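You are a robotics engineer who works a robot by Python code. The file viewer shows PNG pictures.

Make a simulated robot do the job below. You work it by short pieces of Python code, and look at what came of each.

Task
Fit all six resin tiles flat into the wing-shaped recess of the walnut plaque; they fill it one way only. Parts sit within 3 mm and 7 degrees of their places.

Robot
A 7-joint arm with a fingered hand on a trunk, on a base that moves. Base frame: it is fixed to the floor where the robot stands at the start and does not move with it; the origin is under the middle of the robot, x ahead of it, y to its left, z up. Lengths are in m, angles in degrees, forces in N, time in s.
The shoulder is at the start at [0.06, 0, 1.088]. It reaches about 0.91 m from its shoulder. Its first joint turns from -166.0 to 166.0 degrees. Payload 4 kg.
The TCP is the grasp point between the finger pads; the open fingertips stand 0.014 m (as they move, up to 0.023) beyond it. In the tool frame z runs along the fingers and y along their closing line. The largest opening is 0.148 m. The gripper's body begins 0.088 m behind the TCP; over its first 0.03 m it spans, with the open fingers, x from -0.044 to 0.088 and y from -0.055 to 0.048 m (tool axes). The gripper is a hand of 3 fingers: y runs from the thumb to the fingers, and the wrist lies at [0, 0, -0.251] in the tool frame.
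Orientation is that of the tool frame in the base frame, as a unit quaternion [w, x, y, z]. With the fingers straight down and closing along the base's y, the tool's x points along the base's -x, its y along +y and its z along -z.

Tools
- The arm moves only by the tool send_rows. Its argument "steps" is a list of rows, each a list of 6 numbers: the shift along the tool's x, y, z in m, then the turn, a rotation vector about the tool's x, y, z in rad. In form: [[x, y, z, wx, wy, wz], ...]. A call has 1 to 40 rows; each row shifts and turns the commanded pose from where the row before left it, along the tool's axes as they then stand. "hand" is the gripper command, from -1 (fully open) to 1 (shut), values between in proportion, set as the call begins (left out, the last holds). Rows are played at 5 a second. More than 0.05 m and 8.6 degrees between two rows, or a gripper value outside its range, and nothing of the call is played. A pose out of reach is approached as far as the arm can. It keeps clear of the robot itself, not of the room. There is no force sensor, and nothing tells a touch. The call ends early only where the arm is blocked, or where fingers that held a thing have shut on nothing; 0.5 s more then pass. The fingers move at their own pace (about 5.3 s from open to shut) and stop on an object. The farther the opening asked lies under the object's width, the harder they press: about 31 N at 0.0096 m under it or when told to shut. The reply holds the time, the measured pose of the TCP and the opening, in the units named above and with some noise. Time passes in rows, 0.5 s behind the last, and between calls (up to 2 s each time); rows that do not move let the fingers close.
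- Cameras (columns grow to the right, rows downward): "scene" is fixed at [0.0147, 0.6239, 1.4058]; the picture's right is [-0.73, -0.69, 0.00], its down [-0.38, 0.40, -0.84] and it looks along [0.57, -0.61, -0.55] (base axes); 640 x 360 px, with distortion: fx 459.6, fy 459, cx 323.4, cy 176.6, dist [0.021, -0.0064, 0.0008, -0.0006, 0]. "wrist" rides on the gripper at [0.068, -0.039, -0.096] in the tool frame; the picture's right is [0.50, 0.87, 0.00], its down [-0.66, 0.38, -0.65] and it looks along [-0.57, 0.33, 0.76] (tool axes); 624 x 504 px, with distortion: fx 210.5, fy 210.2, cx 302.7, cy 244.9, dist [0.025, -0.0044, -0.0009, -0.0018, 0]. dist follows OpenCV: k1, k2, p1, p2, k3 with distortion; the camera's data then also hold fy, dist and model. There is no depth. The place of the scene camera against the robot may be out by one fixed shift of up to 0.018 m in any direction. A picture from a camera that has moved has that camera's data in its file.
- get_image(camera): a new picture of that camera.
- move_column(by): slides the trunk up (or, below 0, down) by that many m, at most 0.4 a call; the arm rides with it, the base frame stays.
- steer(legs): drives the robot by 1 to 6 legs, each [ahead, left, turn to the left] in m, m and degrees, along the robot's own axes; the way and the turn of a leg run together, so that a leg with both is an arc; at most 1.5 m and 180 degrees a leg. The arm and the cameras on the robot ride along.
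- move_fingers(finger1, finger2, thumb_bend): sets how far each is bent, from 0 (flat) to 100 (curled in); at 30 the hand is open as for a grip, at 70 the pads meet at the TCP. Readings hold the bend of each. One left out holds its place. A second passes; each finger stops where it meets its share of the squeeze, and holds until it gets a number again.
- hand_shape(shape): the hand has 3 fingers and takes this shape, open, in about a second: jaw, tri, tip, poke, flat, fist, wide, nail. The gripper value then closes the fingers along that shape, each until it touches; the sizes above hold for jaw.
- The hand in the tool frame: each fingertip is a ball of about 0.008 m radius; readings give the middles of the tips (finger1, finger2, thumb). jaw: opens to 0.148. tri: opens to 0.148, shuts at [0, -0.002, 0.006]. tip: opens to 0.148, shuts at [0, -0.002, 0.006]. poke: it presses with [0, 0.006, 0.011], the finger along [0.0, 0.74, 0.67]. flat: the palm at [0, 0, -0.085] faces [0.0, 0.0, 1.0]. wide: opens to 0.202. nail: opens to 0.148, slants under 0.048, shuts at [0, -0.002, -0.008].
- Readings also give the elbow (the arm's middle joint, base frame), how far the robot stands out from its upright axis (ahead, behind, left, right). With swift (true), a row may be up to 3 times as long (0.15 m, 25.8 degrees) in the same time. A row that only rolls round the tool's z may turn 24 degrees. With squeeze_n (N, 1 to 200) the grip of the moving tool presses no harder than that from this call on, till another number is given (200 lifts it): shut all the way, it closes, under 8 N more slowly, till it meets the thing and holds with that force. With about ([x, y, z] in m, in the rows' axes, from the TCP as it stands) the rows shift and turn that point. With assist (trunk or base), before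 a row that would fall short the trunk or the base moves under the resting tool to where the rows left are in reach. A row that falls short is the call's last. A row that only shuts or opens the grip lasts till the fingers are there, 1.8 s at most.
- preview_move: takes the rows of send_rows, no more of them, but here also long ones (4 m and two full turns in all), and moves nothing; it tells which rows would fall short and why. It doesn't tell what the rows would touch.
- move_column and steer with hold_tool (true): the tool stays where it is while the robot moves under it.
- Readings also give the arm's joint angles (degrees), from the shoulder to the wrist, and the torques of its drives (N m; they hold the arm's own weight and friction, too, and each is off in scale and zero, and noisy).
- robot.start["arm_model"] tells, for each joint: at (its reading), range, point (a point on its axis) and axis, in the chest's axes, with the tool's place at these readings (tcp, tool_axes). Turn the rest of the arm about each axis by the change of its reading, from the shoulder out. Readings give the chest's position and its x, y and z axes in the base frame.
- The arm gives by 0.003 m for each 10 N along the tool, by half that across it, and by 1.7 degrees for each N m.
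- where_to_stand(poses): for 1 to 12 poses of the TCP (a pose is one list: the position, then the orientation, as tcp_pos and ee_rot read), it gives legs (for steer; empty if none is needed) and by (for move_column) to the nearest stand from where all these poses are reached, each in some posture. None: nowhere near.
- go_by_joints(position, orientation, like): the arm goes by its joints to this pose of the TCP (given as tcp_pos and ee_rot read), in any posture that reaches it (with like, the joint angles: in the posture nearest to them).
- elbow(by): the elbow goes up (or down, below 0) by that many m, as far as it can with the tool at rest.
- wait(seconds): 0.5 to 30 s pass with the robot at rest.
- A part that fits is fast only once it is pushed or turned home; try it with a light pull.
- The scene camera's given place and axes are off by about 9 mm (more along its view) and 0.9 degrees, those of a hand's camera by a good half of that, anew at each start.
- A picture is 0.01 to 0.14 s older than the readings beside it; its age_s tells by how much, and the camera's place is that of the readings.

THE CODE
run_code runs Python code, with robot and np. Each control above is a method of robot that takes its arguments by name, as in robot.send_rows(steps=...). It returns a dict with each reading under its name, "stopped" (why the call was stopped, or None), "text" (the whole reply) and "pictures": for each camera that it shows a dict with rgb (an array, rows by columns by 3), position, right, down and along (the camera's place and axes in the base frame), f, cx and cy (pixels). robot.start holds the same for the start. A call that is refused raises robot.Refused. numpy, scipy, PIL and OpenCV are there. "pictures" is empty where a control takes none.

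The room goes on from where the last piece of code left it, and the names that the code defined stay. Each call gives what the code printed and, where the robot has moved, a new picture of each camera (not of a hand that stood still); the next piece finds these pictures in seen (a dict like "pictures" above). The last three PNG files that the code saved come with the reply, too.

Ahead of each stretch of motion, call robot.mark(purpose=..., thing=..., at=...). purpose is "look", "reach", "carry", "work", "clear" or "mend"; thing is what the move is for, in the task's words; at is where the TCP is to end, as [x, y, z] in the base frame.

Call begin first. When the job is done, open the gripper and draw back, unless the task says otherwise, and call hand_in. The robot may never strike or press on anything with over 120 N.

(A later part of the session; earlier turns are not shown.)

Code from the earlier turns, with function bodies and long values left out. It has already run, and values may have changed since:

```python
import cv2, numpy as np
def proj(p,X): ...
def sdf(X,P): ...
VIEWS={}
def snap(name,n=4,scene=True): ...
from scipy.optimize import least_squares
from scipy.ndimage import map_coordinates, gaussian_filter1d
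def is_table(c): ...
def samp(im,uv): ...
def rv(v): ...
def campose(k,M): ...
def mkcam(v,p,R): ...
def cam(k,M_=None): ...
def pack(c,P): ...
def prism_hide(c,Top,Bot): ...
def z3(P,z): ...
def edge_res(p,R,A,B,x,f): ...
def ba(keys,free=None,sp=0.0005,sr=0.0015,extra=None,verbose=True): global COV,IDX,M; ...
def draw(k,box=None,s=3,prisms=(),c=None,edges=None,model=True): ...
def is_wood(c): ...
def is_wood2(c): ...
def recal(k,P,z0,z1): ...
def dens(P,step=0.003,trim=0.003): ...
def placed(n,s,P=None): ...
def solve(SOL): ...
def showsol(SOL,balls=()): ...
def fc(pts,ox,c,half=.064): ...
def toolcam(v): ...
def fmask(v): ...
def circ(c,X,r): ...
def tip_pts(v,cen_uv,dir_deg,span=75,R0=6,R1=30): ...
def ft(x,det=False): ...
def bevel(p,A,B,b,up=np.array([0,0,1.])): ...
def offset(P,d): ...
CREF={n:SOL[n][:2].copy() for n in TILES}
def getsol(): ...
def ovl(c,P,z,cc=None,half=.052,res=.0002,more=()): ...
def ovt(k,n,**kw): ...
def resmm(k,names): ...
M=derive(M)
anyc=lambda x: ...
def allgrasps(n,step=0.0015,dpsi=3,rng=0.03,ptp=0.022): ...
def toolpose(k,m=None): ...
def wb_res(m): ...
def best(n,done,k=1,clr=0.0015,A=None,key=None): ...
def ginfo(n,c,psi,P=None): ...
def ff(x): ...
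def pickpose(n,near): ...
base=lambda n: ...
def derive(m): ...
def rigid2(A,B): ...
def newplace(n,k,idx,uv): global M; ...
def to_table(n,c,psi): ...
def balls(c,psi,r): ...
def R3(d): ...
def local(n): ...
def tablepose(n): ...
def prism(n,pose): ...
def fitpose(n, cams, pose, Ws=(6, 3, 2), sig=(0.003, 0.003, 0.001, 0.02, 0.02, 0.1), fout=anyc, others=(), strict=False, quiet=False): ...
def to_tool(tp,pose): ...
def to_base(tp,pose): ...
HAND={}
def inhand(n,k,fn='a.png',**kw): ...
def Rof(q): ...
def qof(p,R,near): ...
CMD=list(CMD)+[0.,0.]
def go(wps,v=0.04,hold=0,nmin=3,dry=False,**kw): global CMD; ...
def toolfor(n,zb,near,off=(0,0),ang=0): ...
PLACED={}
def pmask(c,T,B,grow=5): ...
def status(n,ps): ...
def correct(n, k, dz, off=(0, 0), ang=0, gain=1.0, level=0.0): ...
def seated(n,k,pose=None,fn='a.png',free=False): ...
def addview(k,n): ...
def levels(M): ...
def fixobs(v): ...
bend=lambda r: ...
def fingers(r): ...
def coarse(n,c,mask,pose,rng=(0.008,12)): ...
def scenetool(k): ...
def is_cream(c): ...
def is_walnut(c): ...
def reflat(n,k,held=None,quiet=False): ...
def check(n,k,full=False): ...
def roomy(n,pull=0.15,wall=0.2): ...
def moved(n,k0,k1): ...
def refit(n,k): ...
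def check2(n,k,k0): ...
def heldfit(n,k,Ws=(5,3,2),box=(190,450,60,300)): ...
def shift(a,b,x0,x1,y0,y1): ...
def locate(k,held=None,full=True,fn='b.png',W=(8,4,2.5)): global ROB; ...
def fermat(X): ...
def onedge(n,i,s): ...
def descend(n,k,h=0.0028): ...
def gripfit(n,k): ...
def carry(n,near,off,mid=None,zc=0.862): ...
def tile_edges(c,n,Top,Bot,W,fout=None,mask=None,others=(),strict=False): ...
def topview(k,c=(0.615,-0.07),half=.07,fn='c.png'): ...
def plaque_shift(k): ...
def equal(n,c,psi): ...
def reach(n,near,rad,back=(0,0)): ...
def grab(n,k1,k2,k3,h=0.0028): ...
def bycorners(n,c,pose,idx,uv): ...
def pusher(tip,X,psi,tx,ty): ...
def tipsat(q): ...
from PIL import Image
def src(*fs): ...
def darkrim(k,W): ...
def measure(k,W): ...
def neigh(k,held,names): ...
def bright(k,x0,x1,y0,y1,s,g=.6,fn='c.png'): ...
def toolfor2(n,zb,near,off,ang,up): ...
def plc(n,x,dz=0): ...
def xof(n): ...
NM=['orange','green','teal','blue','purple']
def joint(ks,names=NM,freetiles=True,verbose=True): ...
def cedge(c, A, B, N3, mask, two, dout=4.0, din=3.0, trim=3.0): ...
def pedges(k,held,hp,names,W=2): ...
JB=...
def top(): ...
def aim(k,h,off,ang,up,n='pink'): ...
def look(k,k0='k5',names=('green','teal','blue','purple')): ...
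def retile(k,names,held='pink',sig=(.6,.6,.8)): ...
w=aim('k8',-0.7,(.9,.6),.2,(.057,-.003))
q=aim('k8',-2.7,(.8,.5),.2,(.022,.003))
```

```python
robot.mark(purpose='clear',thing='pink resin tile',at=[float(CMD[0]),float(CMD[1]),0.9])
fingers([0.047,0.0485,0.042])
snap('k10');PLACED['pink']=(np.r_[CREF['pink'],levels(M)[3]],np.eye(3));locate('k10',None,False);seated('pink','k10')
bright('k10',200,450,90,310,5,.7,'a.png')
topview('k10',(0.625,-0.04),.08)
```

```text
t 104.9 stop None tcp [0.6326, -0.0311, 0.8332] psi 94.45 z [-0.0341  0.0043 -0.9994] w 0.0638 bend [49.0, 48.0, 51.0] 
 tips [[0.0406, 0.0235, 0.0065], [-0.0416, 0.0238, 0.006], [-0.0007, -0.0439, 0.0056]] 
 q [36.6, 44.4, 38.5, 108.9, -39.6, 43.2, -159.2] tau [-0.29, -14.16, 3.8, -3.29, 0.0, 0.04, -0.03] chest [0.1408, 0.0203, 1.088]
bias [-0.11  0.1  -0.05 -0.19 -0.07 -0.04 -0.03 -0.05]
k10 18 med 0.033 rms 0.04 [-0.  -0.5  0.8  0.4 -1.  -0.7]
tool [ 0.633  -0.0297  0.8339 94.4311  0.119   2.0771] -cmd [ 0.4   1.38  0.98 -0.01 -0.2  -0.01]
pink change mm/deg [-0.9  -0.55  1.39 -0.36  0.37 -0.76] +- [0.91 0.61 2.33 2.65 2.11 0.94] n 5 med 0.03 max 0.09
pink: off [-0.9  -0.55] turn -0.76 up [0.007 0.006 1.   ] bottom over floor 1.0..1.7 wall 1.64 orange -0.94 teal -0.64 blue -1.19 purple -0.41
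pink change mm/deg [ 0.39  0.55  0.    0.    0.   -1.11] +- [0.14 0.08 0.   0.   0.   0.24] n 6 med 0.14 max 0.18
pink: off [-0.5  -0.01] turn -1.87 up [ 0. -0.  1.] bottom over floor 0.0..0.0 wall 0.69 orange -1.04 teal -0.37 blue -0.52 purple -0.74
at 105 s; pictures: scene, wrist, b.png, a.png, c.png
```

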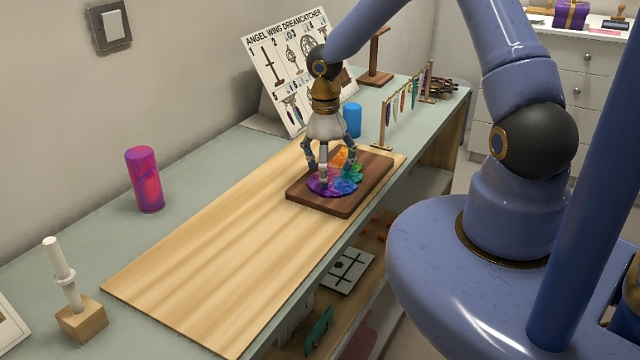

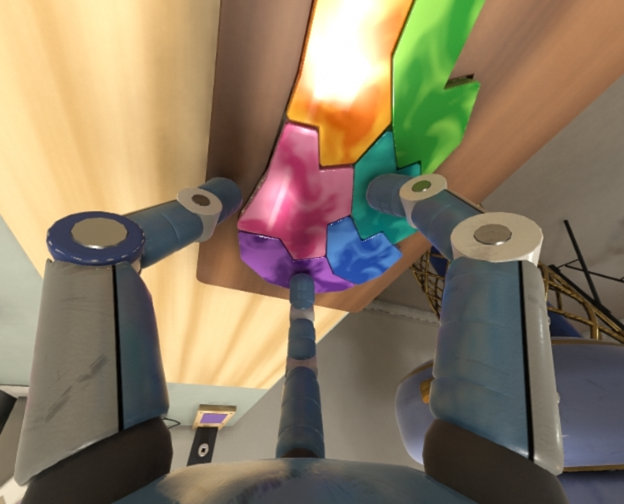

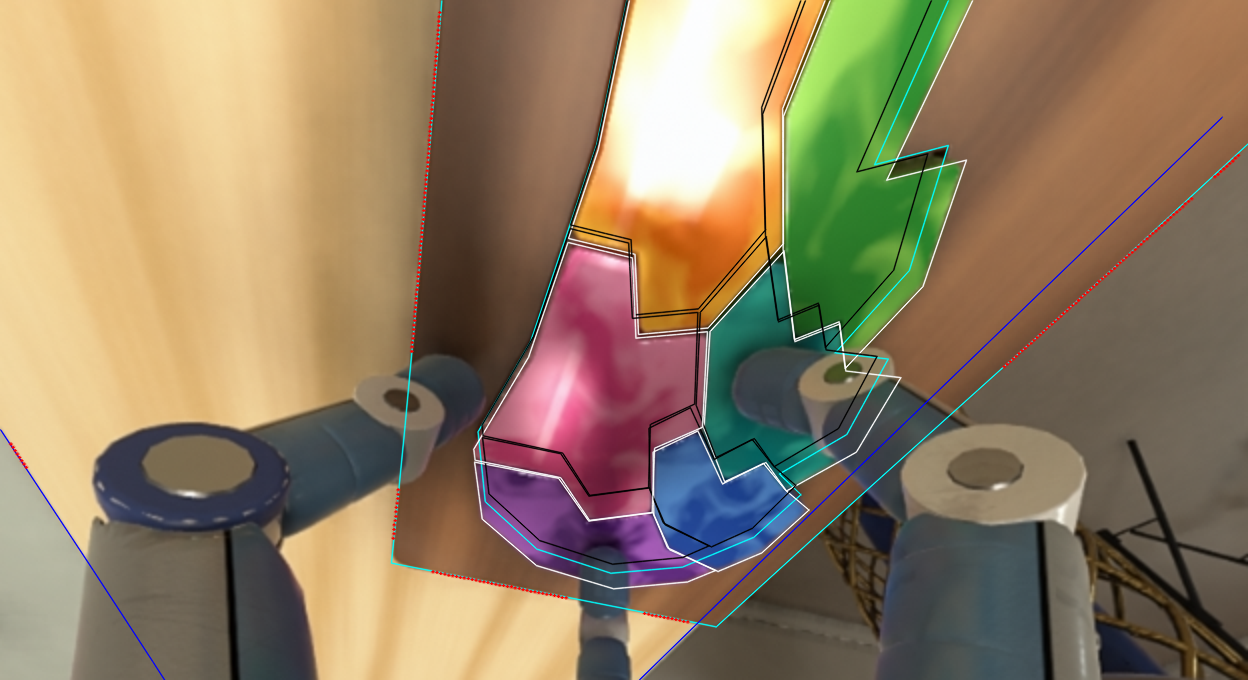

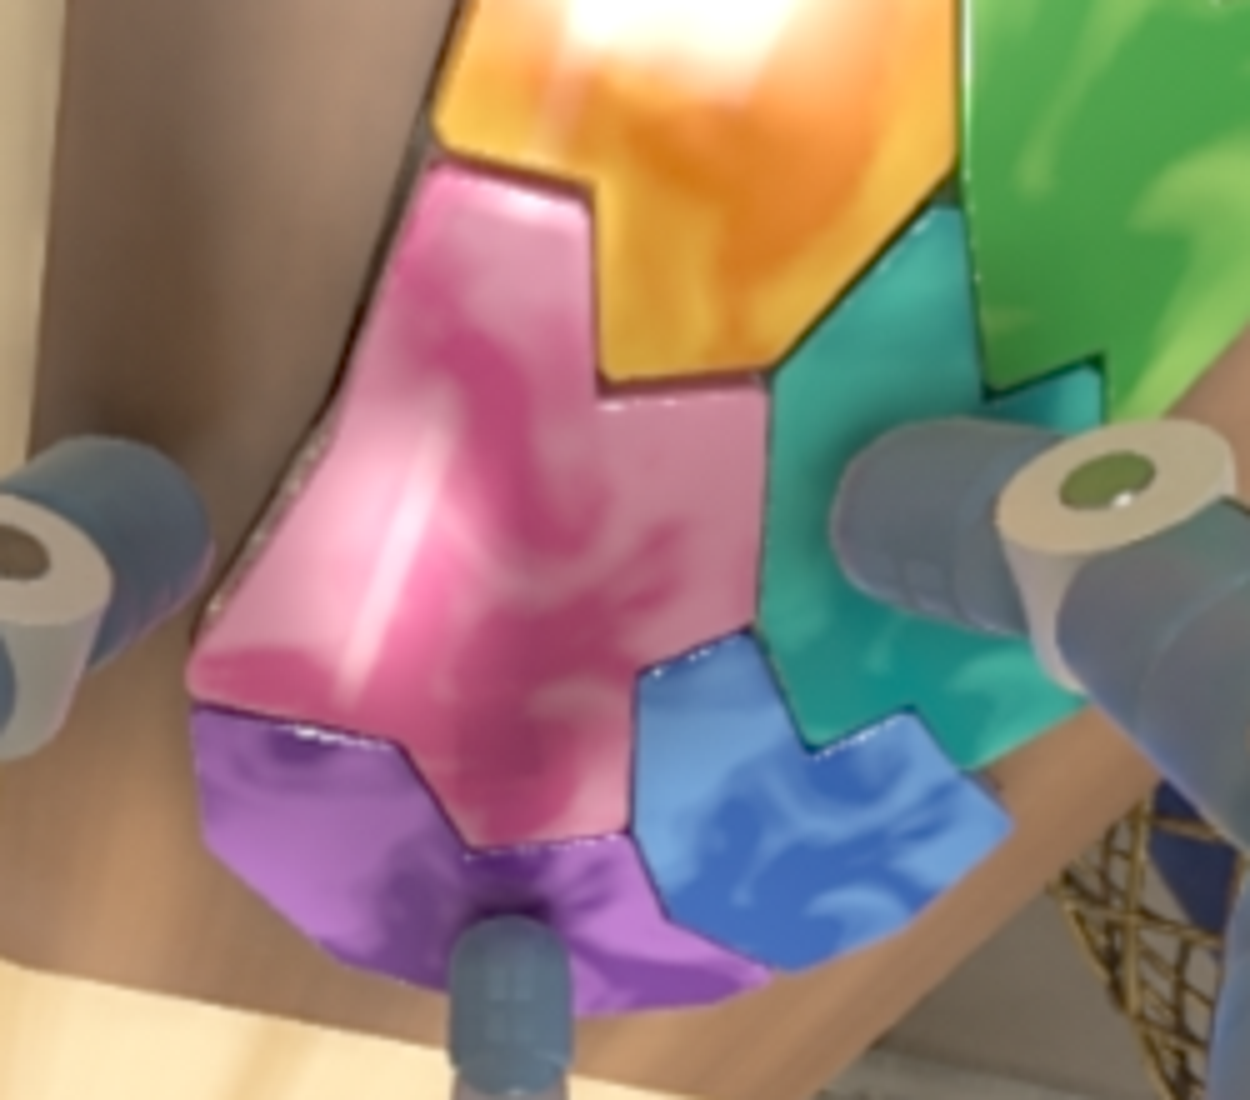

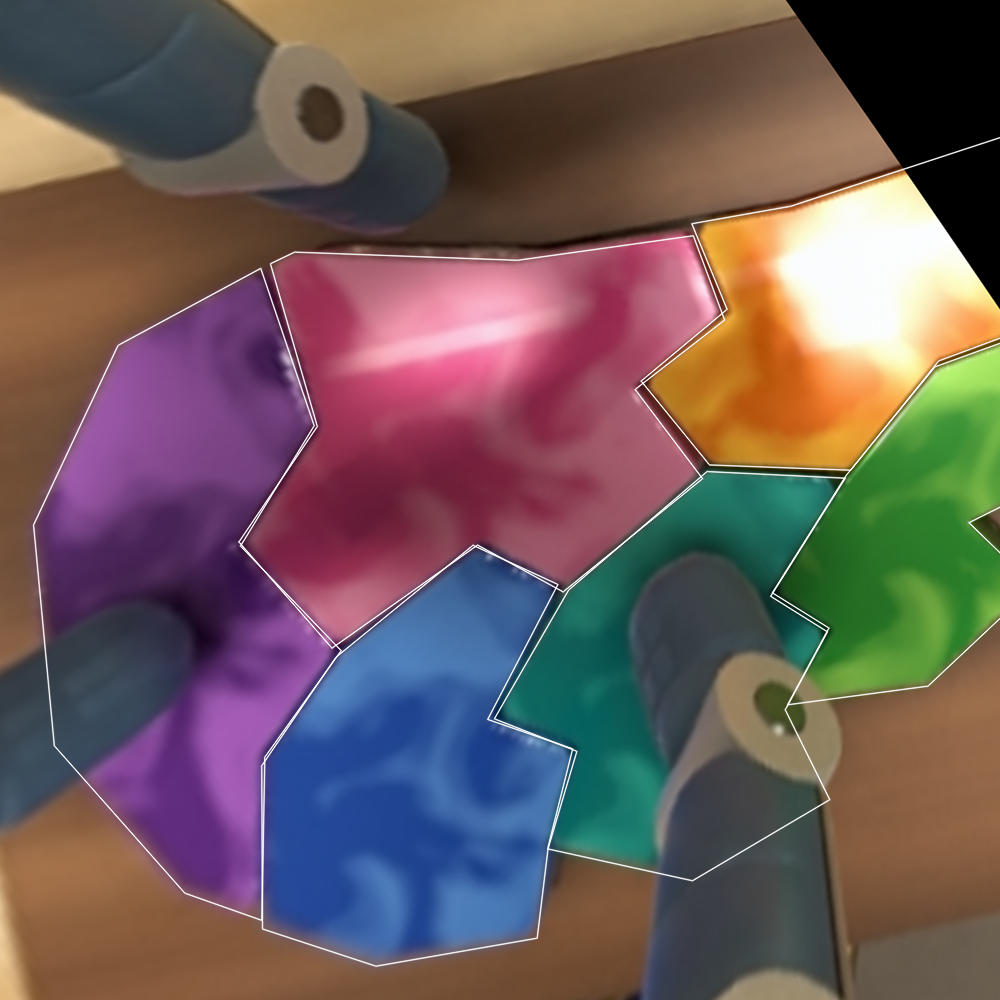

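```python
M['d_k10']=M['d_k9'].copy()
PLACED['pink']=plc('pink',np.zeros(3))
for it in range(2): pedges('k10',None,None,NM+['pink']);joint(['k10'],['blue','green','teal'],False)
retile('k10',['pink'],None)
# top-face texture: held picture (known pose) against the seated picture
from scipy.spatial import cKDTree
Q=M['Q_pink']-CREF['pink'];G=np.stack(np.meshgrid(np.arange(-.045,.04,.0005),np.arange(-.045,.045,.0005)),-1);sh=G.shape[:2];G=G.reshape(-1,2);sd=sdf(G,Q).reshape(sh)
def tex(k,ps):
    uv=proj(cam(k),ps[0]+np.c_[G,np.full(len(G),M['z'][1])]@ps[1].T)
    return np.stack([map_coordinates(VIEWS[k]['rgb'][...,h],[uv[:,1],uv[:,0]],order=1,output=float) for h in range(3)],-1).reshape(*sh,3)
A=tex('k9',to_base(toolpose('k9'),HAND['pink']));B=tex('k10',PLACED['pink'])
im=np.hstack([A,B]);im[:,:][np.abs(np.hstack([sd,sd]))<.00008]=255
Image.fromarray(np.clip(im*1.2,0,255).astype(np.uint8)).resize((sh[1]*8,sh[0]*4),Image.BICUBIC).save('c.png')
def free6(n,ks):
    p0,R0=PLACED[n];mk=lambda y:(p0+y[:3]*1e-3+[0,0,JB[0]*1e-3],rv(y[3:]/57.3)@R0)
    def f(y):
        T=prism(n,mk(y))[0];out=[]
        for k in ks:
            v=VIEWS[k];p,R=campose(k,M);o=[e for e in v['po'] if e[0]==n]
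            if not o: continue
            A=np.array([T[e[1]] for e in o]);B=np.array([T[(e[1]+1)%len(T)] for e in o]);A,B=bevel(p,A,B,np.full(len(A),M['bev'][1]))
            out.append((edge_res(p,R,A,B,np.array([e[2] for e in o]),v['f'])-M['bias'][0]-JB[1])*np.array([e[3] for e in o])/.2)
        r=np.concatenate(out);return np.r_[np.sign(r)*np.sqrt(4*np.log1p(r*r/4)),y/[1,1,3,3,3,2]]
    r=least_squares(f,np.full(6,1e-3));print('  sd',np.sqrt(np.diag(np.linalg.inv(r.jac.T@r.jac))).round(1),end=' ');p,R=mk(r.x);status(n,(p-[0,0,JB[0]*1e-3],R))
free6('pink',['k10'])
draw('k10',(200,500,0,310),4,[],edges=VIEWS['k10']['pe'],model=False).save('a.png')
```

```text
k10 [-0.1 -0.8  0.7  0.6 -1.1  0.6] -> [ 0.1 -0.9  0.7  1.1 -1.   1.3] 18 0.06 30 0.17
k10 [ 0.1 -0.9  0.7  1.1 -1.   1.3] -> [ 0.1 -1.   0.7  1.1 -0.8  1.4] 18 0.07 30 0.17
pink: off [-0.34 -0.23] turn -0.64 up [ 0. -0.  1.] bottom over floor 0.0..0.0 wall 1.15 orange -0.23 teal 0.02 blue -0.60 purple -0.24
  sd [0.2 0.2 0.4 0.3 0.4 0.1] pink: off [-0.3  -0.19] turn -0.70 up [-0.002 -0.012  1.   ] bottom over floor -0.4..0.5 wall 1.08 orange -0.21 teal 0.06 blue -0.52 purple -0.25
at 105 s; pictures: c.png, a.png
```

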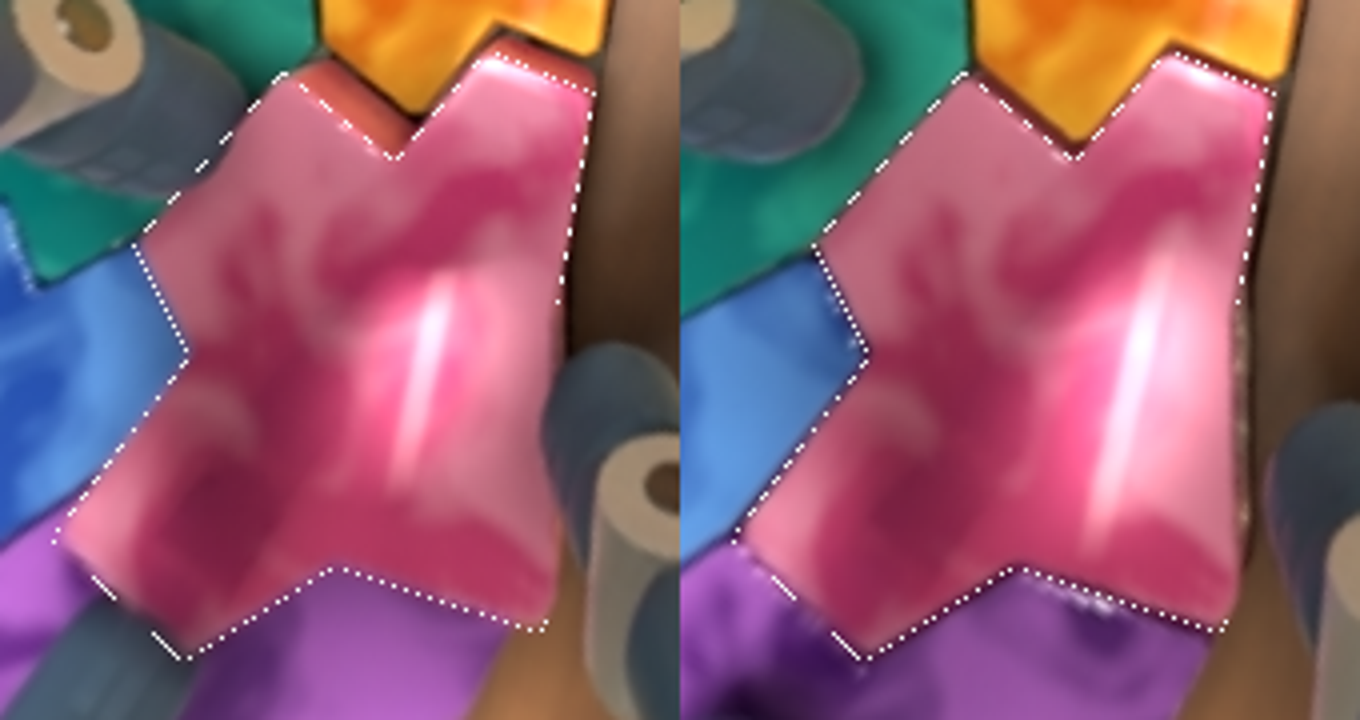

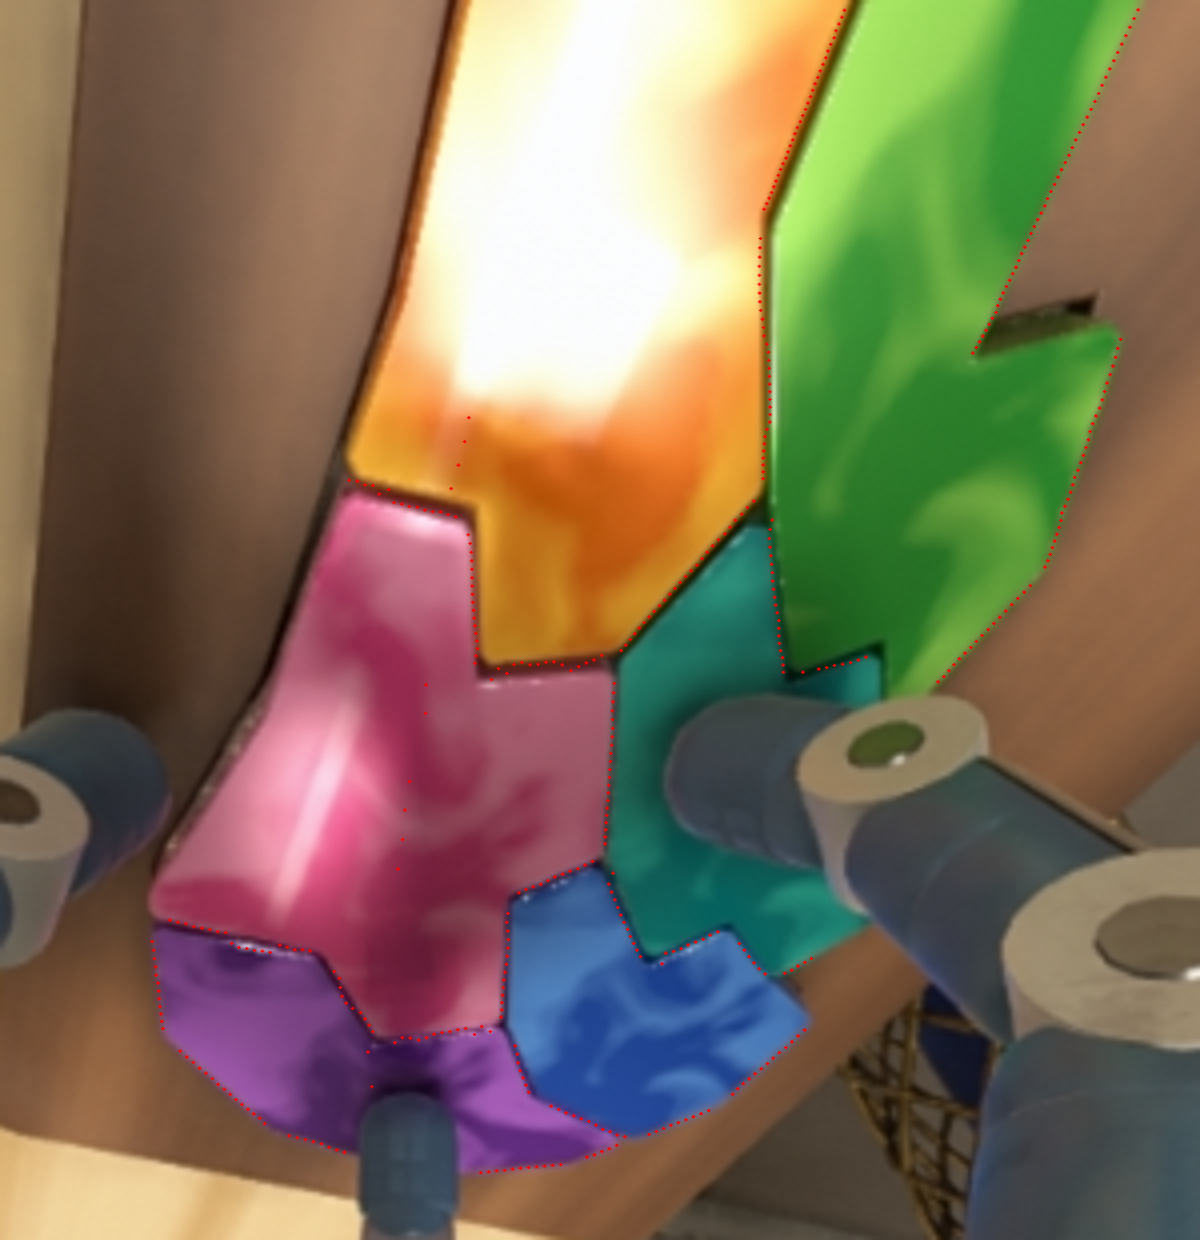

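```python
a=np.array(CMD);q=np.array([.63,-.06,.97,94.4,0,0]);w=a.copy();w[2]+=.025
robot.mark(purpose='clear',thing='walnut plaque with the six tiles',at=[.63,-.06,.97])
go([w,q],dry=True)
go([w,q],v=.025,nmin=7,hand=-1)
snap('f1');locate('f1',None,False)
bright('f1',170,470,0,300,4,.8,'a.png')
s=VIEWS['f1']['scene']['rgb'];Image.fromarray(np.clip(s[130:230,270:410],0,255).astype(np.uint8)).resize((1260,900),Image.BICUBIC).save('c.png')
```

```text
6 every row is in reach
fingertips at the last pose, as now bent (base frame): [[0.609, -0.102, 0.964], [0.602, -0.019, 0.964], [0.673, -0.056, 0.964]]
rows 8 cmd [0.63, -0.06, 0.97, 94.4, 0.0, 0.0]
t 107.0 stop None tcp [0.6291, -0.0581, 0.9702] psi 94.46 z [ 0.0015 -0.0014 -1.    ] w 0.1481 bend [30.0, 30.0, 30.0] 
 tips [[0.0711, 0.0407, 0.0057], [-0.0713, 0.0409, 0.006], [0.0004, -0.0823, 0.0058]] 
 q [56.5, 34.8, 61.2, 106.2, -35.4, 60.3, -165.4] tau [0.07, -11.65, 4.28, -4.51, 0.05, 0.06, -0.04] chest [0.1409, 0.0204, 1.0886]
bias [-0.11  0.1  -0.05 -0.19 -0.07 -0.04 -0.03 -0.05]
f1 26 med 0.056 rms 0.14 [-0.  -0.3 -0.2  0.2 -0.5  0.7]
tool [ 0.6308 -0.0584  0.9701 94.5435 -0.1517 -0.0724] -cmd [ 0.76  1.57  0.11  0.14 -0.15 -0.07]
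at 107 s; pictures: scene, wrist, b.png, a.png, c.png
```

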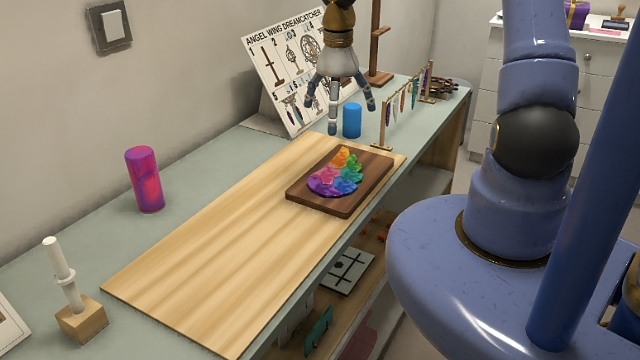

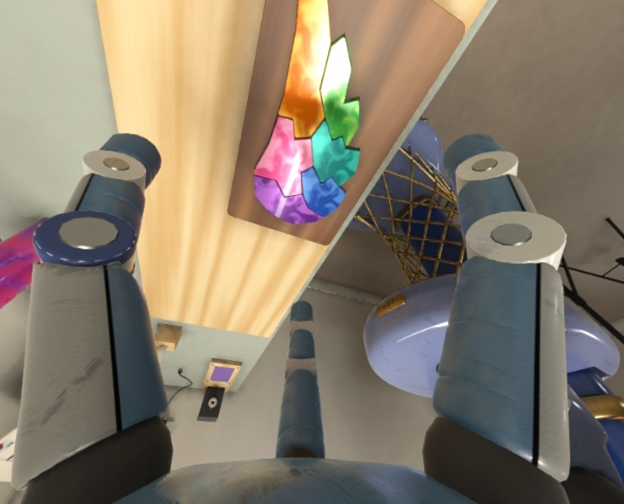

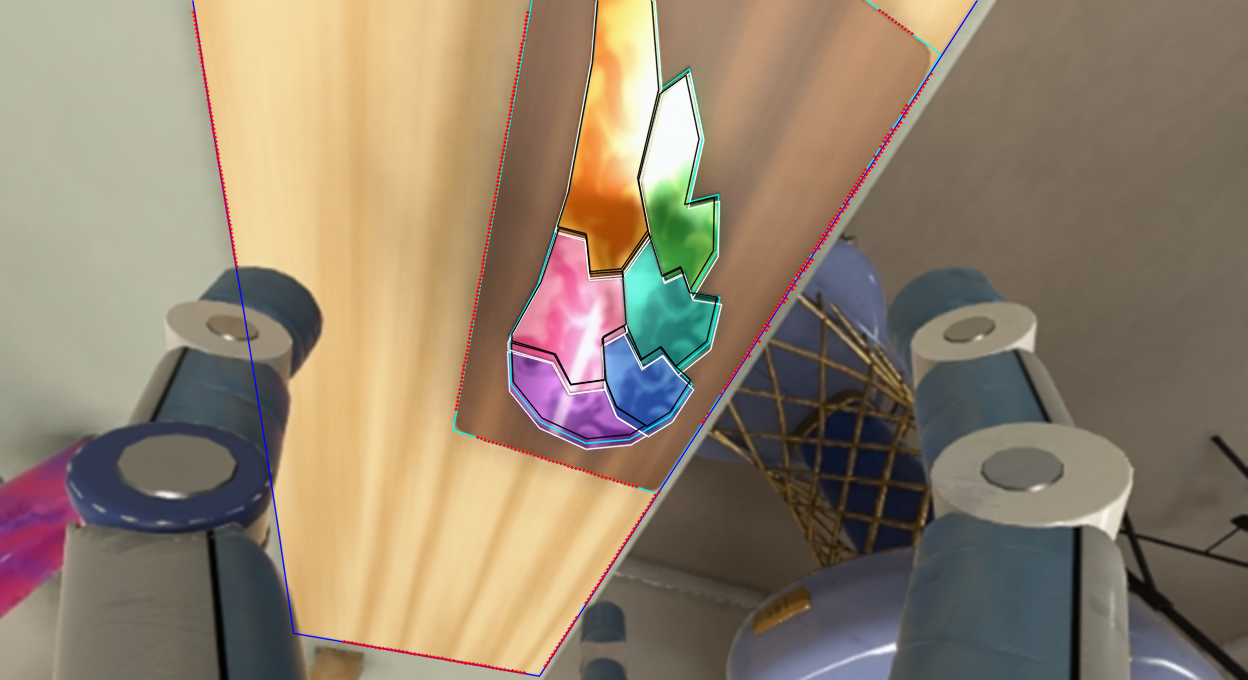

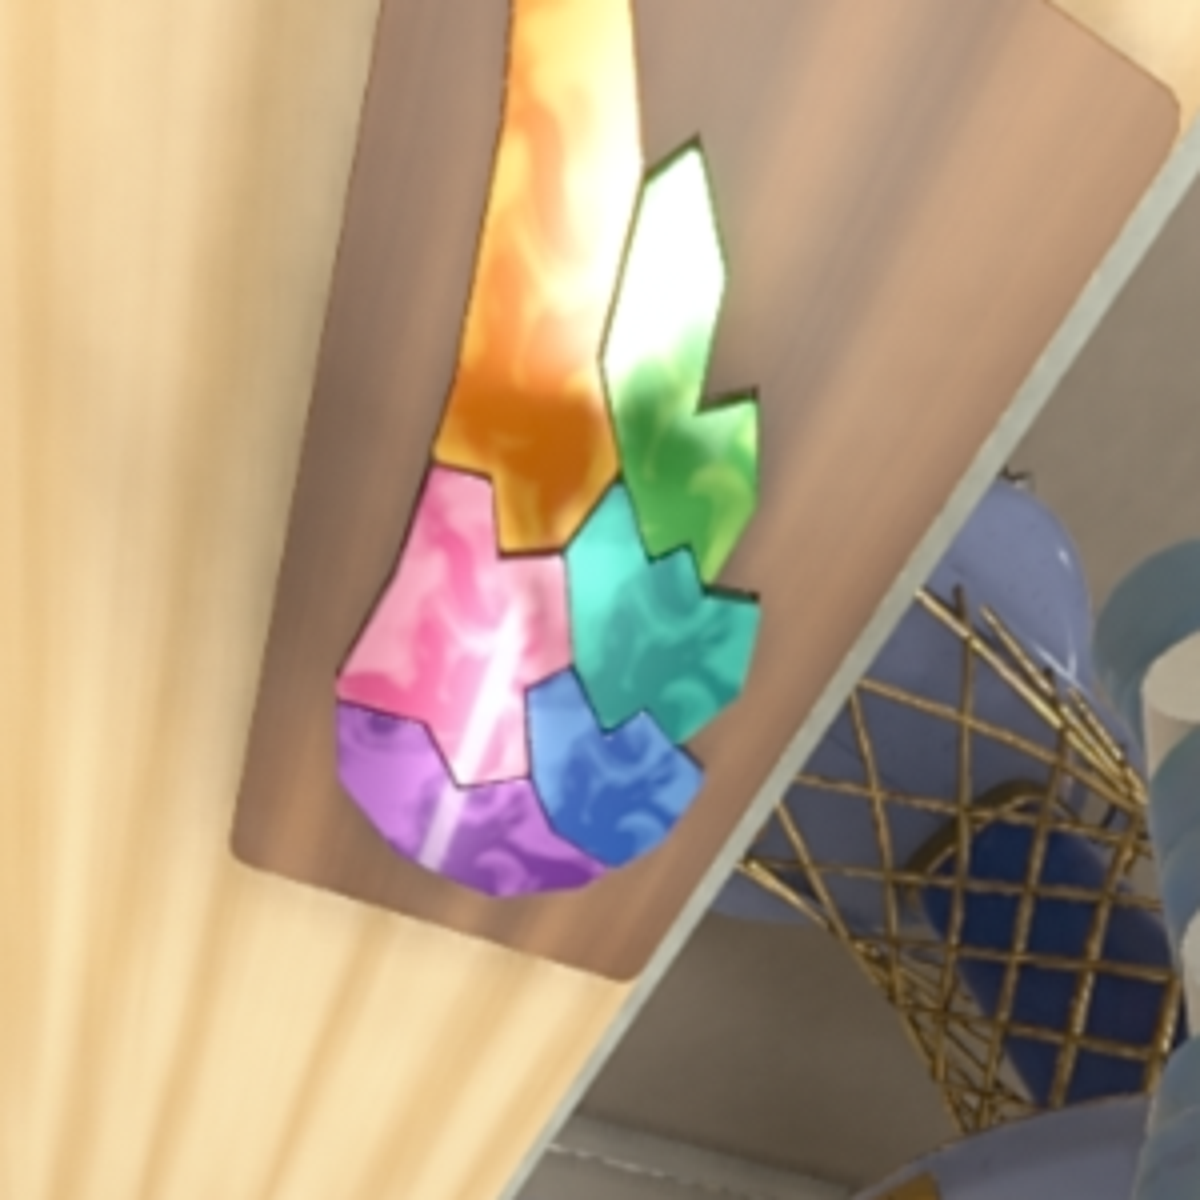

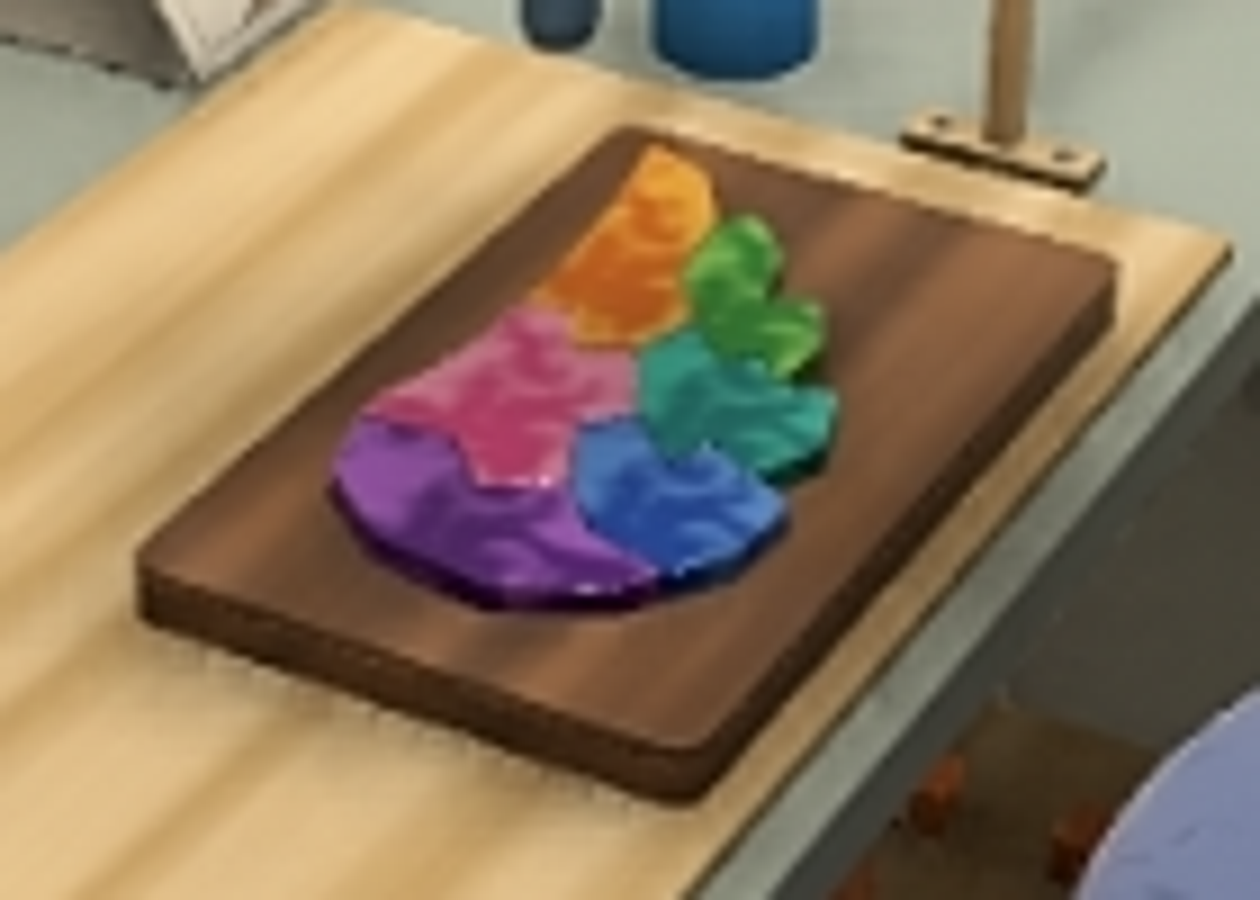

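```python
ALL=NM+['pink']
for it in range(2):
    for k in('k10','f1'): pedges(k,None,None,ALL)
    JB=joint(['k10','f1'],ALL)
for n in ALL: free6(n,['k10','f1'])
try: print(plaque_shift('f1'))
except Exception as e: print(e)
s0=robot.start['pictures']['scene']['rgb'];s1=np.clip(VIEWS['f1']['scene']['rgb'],0,255).astype(np.uint8)
Image.fromarray(np.vstack([s0,s1])).resize((1120,1260),Image.BICUBIC).save('a.png')
```

```text
k10 [ 0.1 -1.   0.7  1.1 -0.8  1.4] -> [-0.2 -0.8  0.6  1.  -1.  -1.1] 18 0.04 70 0.12
f1 [-0.  -0.3 -0.2  0.2 -0.5  0.7] -> [ 0.3 -0.1  0.2 -0.5  0.5  0.5] 26 0.06 70 0.19
orange [ 0.06  0.44 -0.12] +- [0.13 0.18 0.11]
green [-0.2   1.57 -0.21] +- [0.15 0.2  0.14]
teal [-0.04  0.92 -0.76] +- [0.17 0.19 0.15]
blue [0.43 0.21 1.63] +- [0.2  0.22 0.58]
purple [ 0.17 -0.8   0.61] +- [0.26 0.23 0.45]
pink [-0.22 -0.26 -0.81] +- [0.14 0.19 0.12]
dz,bias [ 0.31 -0.01] [0.22 0.06]
k10 [-0.2 -0.8  0.6  1.  -1.  -1.1] -> [-0.1 -1.   0.6  1.2 -0.7 -1.5] 18 0.06 70 0.15
f1 [ 0.3 -0.1  0.2 -0.5  0.5  0.5] -> [ 0.2  0.   0.1 -0.5  0.3  0.9] 26 0.04 70 0.15
orange [-0.18  1.15 -0.34] +- [0.13 0.18 0.13]
green [-0.2   1.57 -0.13] +- [0.15 0.2  0.14]
teal [ 0.04  0.86 -0.88] +- [0.17 0.19 0.14]
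blue [0.5  0.13 1.19] +- [0.2  0.22 0.56]
purple [ 0.26 -0.87  0.55] +- [0.26 0.23 0.45]
pink [-0.15 -0.36 -0.83] +- [0.14 0.19 0.11]
dz,bias [ 0.35 -0.05] [0.22 0.06]
  sd [0.3 0.1 0.3 0.7 1.  0.1] orange: off [0.33 1.15] turn -0.10 up [-0.025 -0.056  0.998] bottom over floor -1.7..2.9 wall 0.35 green 0.83 teal 1.12 pink -1.09
  sd [0.2 0.1 0.3 0.6 0.5 0.2] green: off [1.25 1.47] turn 0.20 up [-0.041 -0.02   0.999] bottom over floor 0.4..2.5 wall 0.63 orange -0.89 teal -0.88
  sd [0.2 0.2 0.3 0.7 0.4 0.2] teal: off [0.64 0.7 ] turn -0.49 up [-0.022  0.022  1.   ] bottom over floor -0.1..2.3 wall 1.57 orange 0.21 green -0.29 blue -0.11 pink -0.57
  sd [0.3 0.3 0.5 0.5 1.1 0.6] blue: off [0.59 0.09] turn 1.31 up [-0.016  0.014  1.   ] bottom over floor -0.4..1.2 wall 0.84 teal -0.32 purple -0.49 pink -0.55
  sd [0.3 0.3 0.3 0.7 0.5 0.6] purple: off [ 0.18 -0.51] turn 0.37 up [-0.001  0.004  1.   ] bottom over floor -0.4..-0.2 wall 0.97 blue -0.09 pink 0.12
  sd [0.1 0.1 0.2 0.3 0.3 0.1] pink: off [-0.05 -0.42] turn -0.87 up [-0.002 -0.007  1.   ] bottom over floor -0.1..0.4 wall 0.74 orange -0.90 teal -0.06 blue -0.35 purple -0.16
plaque px [ 0.   -0.02  1.04] [ 0.   -0.02  1.  ] [-0.01  0.02  0.99]
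None
at 107 s; pictures: a.png
```

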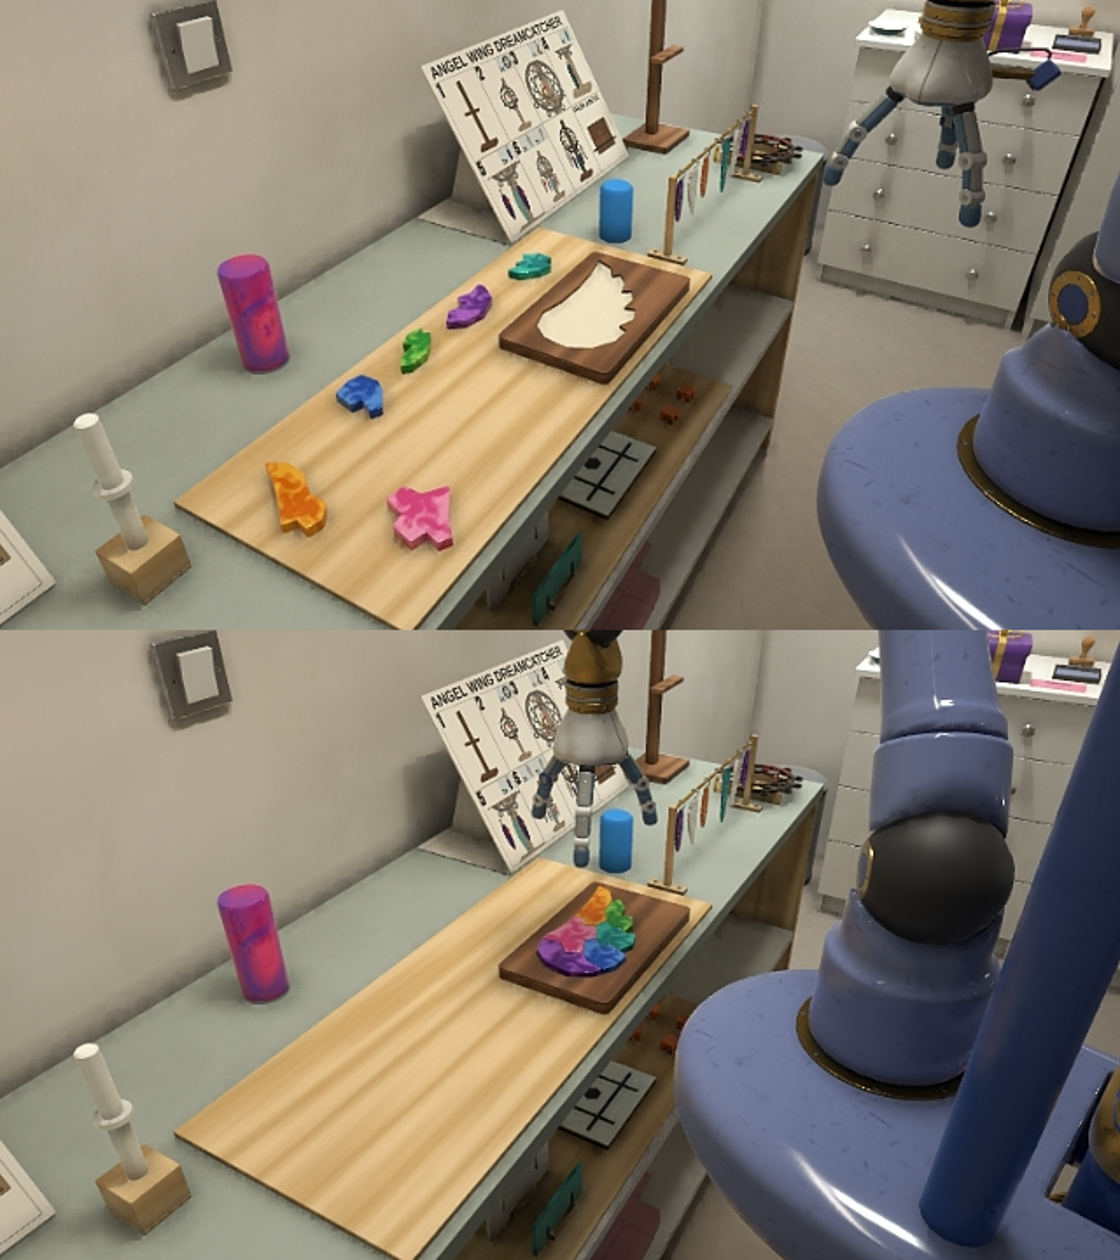

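```python
_cedge=cedge
def cedge(c,A,B,N3,mask,two,dout=4.,din=3.,trim=3.):
    if not two: return _cedge(c,A,B,N3,mask,two,dout,din,trim)
    a,b=proj(c,[A,B]);L=np.linalg.norm(b-a)
    if not np.isfinite(L) or L<2*trim+3 or L>900: return None
    t=np.arange(trim,L-trim,1.)/L;X=A+t[:,None]*(B-A);uv=proj(c,X);tg=(b-a)/L;nn=np.array([-tg[1],tg[0]])
    if nn@(proj(c,[X[0]+N3*.001])[0]-uv[0])>0: nn=-nn
    s=np.arange(-4,5.01,.25);out=[]
    for p,Xp in zip(uv,X):
        G=p+s[:,None]*nn;d=Xp-c['position']
        if d@c['along']<.45*np.linalg.norm(d) or G.min()<1 or G[:,0].max()>622 or G[:,1].max()>502 or mask[G[:,1].round().astype(int),G[:,0].round().astype(int)].any(): continue
        g=map_coordinates(c['rgb'].mean(-1),[G[:,1],G[:,0]],order=1,output=float);gi=g[:3].mean();j=g.argmin()
        if g[j]>.75*min(gi,g[-3:].mean()): continue
        h=(gi+g[j])/2;i=np.argmax(g<h)
        if i>0: out.append(p+(s[i-1]+.25*(g[i-1]-h)/(g[i-1]-g[i])+.2)*nn)
    return np.array(out) if len(out)>5 else None
VS={'p4':'purple','p5':'purple','p6':'purple','p7':None,'k4':'pink','k5':'pink','k6':'pink','k8':'pink','k9':'pink','k10':None,'f1':None}
for it in range(2):
    for k in('k10','f1'): pedges(k,None,None,ALL)
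    JB=joint(['k10','f1'],ALL)
for k,h in VS.items():
    if k not in('k10','f1'): pedges(k,h,HAND.get(h),[n for n in NM if n!=h])
print('last two pictures')
for n in ALL: free6(n,['k10','f1'])
print('with the earlier pictures from the other side')
for n in('green','teal','blue'): free6(n,list(VS))
free6('purple',['p7','k4','k5','k10','f1']);free6('orange',['k8','k9','k10','f1'])
c=dict(cam('S0'));im=Image.fromarray(s1[135:210,295:375]).resize((1120,1050),Image.BICUBIC);im=np.array(im)
for n in ALL: cv2.polylines(im,[((proj(c,prism(n,PLACED[n])[0])-[295,135]+.5)*14).round().astype(np.int32)],True,(255,255,255),1,cv2.LINE_AA)
Image.fromarray(im).save('a.png')
```

```text
k10 [-0.1 -1.   0.6  1.2 -0.7 -1.5] -> [-0.1 -0.9  0.6  1.2 -0.6 -1.7] 18 0.05 70 0.15
f1 [ 0.2  0.   0.1 -0.5  0.3  0.9] -> [ 0.3  0.   0.1 -0.5  0.3  1.2] 26 0.04 70 0.14
orange [-0.22  1.29 -0.26] +- [0.13 0.18 0.13]
green [-0.31  1.76 -0.05] +- [0.15 0.2  0.14]
teal [ 0.1   0.85 -0.88] +- [0.18 0.19 0.15]
blue [0.58 0.07 0.9 ] +- [0.2  0.22 0.56]
purple [ 0.29 -0.92  0.54] +- [0.26 0.23 0.45]
pink [-0.1  -0.38 -0.84] +- [0.14 0.19 0.11]
dz,bias [ 0.37 -0.02] [0.22 0.06]
k10 [-0.1 -0.9  0.6  1.2 -0.6 -1.7] -> [-0.1 -0.9  0.6  1.1 -0.7 -1.7] 18 0.05 70 0.15
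f1 [ 0.3  0.   0.1 -0.5  0.3  1.2] -> [ 0.3  0.1  0.  -0.4  0.2  1.3] 26 0.05 70 0.13
orange [-0.21  1.28 -0.23] +- [0.13 0.18 0.12]
green [-0.4   1.92  0.01] +- [0.15 0.2  0.14]
teal [ 0.15  0.85 -0.87] +- [0.18 0.19 0.15]
blue [0.63 0.02 0.71] +- [0.19 0.22 0.56]
purple [ 0.3  -0.97  0.57] +- [0.26 0.23 0.45]
pink [-0.07 -0.39 -0.84] +- [0.14 0.19 0.11]
dz,bias [ 0.39 -0.01] [0.22 0.06]
last two pictures
  sd [0.3 0.1 0.3 0.6 1.  0.1] orange: off [0.53 1.29] turn -0.08 up [-0.039 -0.06   0.997] bottom over floor -1.5..3.5 wall 0.07 green 0.91 teal 1.18 pink -1.25
  sd [0.3 0.1 0.3 0.7 0.6 0.2] green: off [1.44 1.69] turn 0.18 up [-0.045 -0.025  0.999] bottom over floor 0.6..2.9 wall 0.57 orange -1.08 teal -1.11
  sd [0.2 0.2 0.3 0.7 0.4 0.2] teal: off [0.84 0.66] turn -0.44 up [-0.024  0.023  0.999] bottom over floor -0.0..2.5 wall 1.46 orange -0.11 green -0.86 blue -0.15 pink -0.68
  sd [0.3 0.3 0.5 0.5 1.1 0.6] blue: off [ 0.76 -0.05] turn 1.03 up [-0.018  0.011  1.   ] bottom over floor -0.3..1.3 wall 0.84 teal -0.41 purple -0.46 pink -0.41
  sd [0.3 0.3 0.3 0.7 0.5 0.6] purple: off [ 0.22 -0.6 ] turn 0.38 up [-0.002  0.003  1.   ] bottom over floor -0.4..-0.2 wall 0.98 blue -0.05 pink 0.10
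  sd [0.1 0.1 0.2 0.3 0.3 0.1] pink: off [-0.03 -0.41] turn -0.87 up [-0.002 -0.005  1.   ] bottom over floor -0.2..0.3 wall 0.72 orange -0.95 teal -0.11 blue -0.17 purple -0.27
with the earlier pictures from the other side
  sd [0.2 0.1 0.2 0.5 0.3 0.3] green: off [1.04 1.86] turn 1.25 up [-0.052 -0.008  0.999] bottom over floor -0.2..2.8 wall 0.70 orange -1.32 teal -0.86
  sd [0.1 0.  0.1 0.2 0.2 0.1] teal: off [0.03 0.92] turn -0.66 up [-0.016  0.013  1.   ] bottom over floor -0.6..1.0 wall 0.91 orange 0.71 green -0.29 blue -0.29 pink -0.16
  sd [0.  0.  0.  0.2 0.2 0.1] blue: off [0.19 0.2 ] turn 1.66 up [0.004 0.01  1.   ] bottom over floor -0.5..0.1 wall 0.76 teal -0.36 purple -0.72 pink -0.43
  sd [0.1 0.1 0.  0.3 0.1 0.1] purple: off [-0.13 -0.64] turn 0.77 up [-0.002  0.006  1.   ] bottom over floor -0.4..-0.1 wall 1.06 blue -0.32 pink 0.12
  sd [0.1 0.  0.3 0.4 0.5 0.1] orange: off [1.24 1.11] turn -0.04 up [-0.085 -0.065  0.994] bottom over floor -0.8..4.6 wall -0.59 green 1.22 teal 1.84 pink -1.56
at 107 s; pictures: a.png
```

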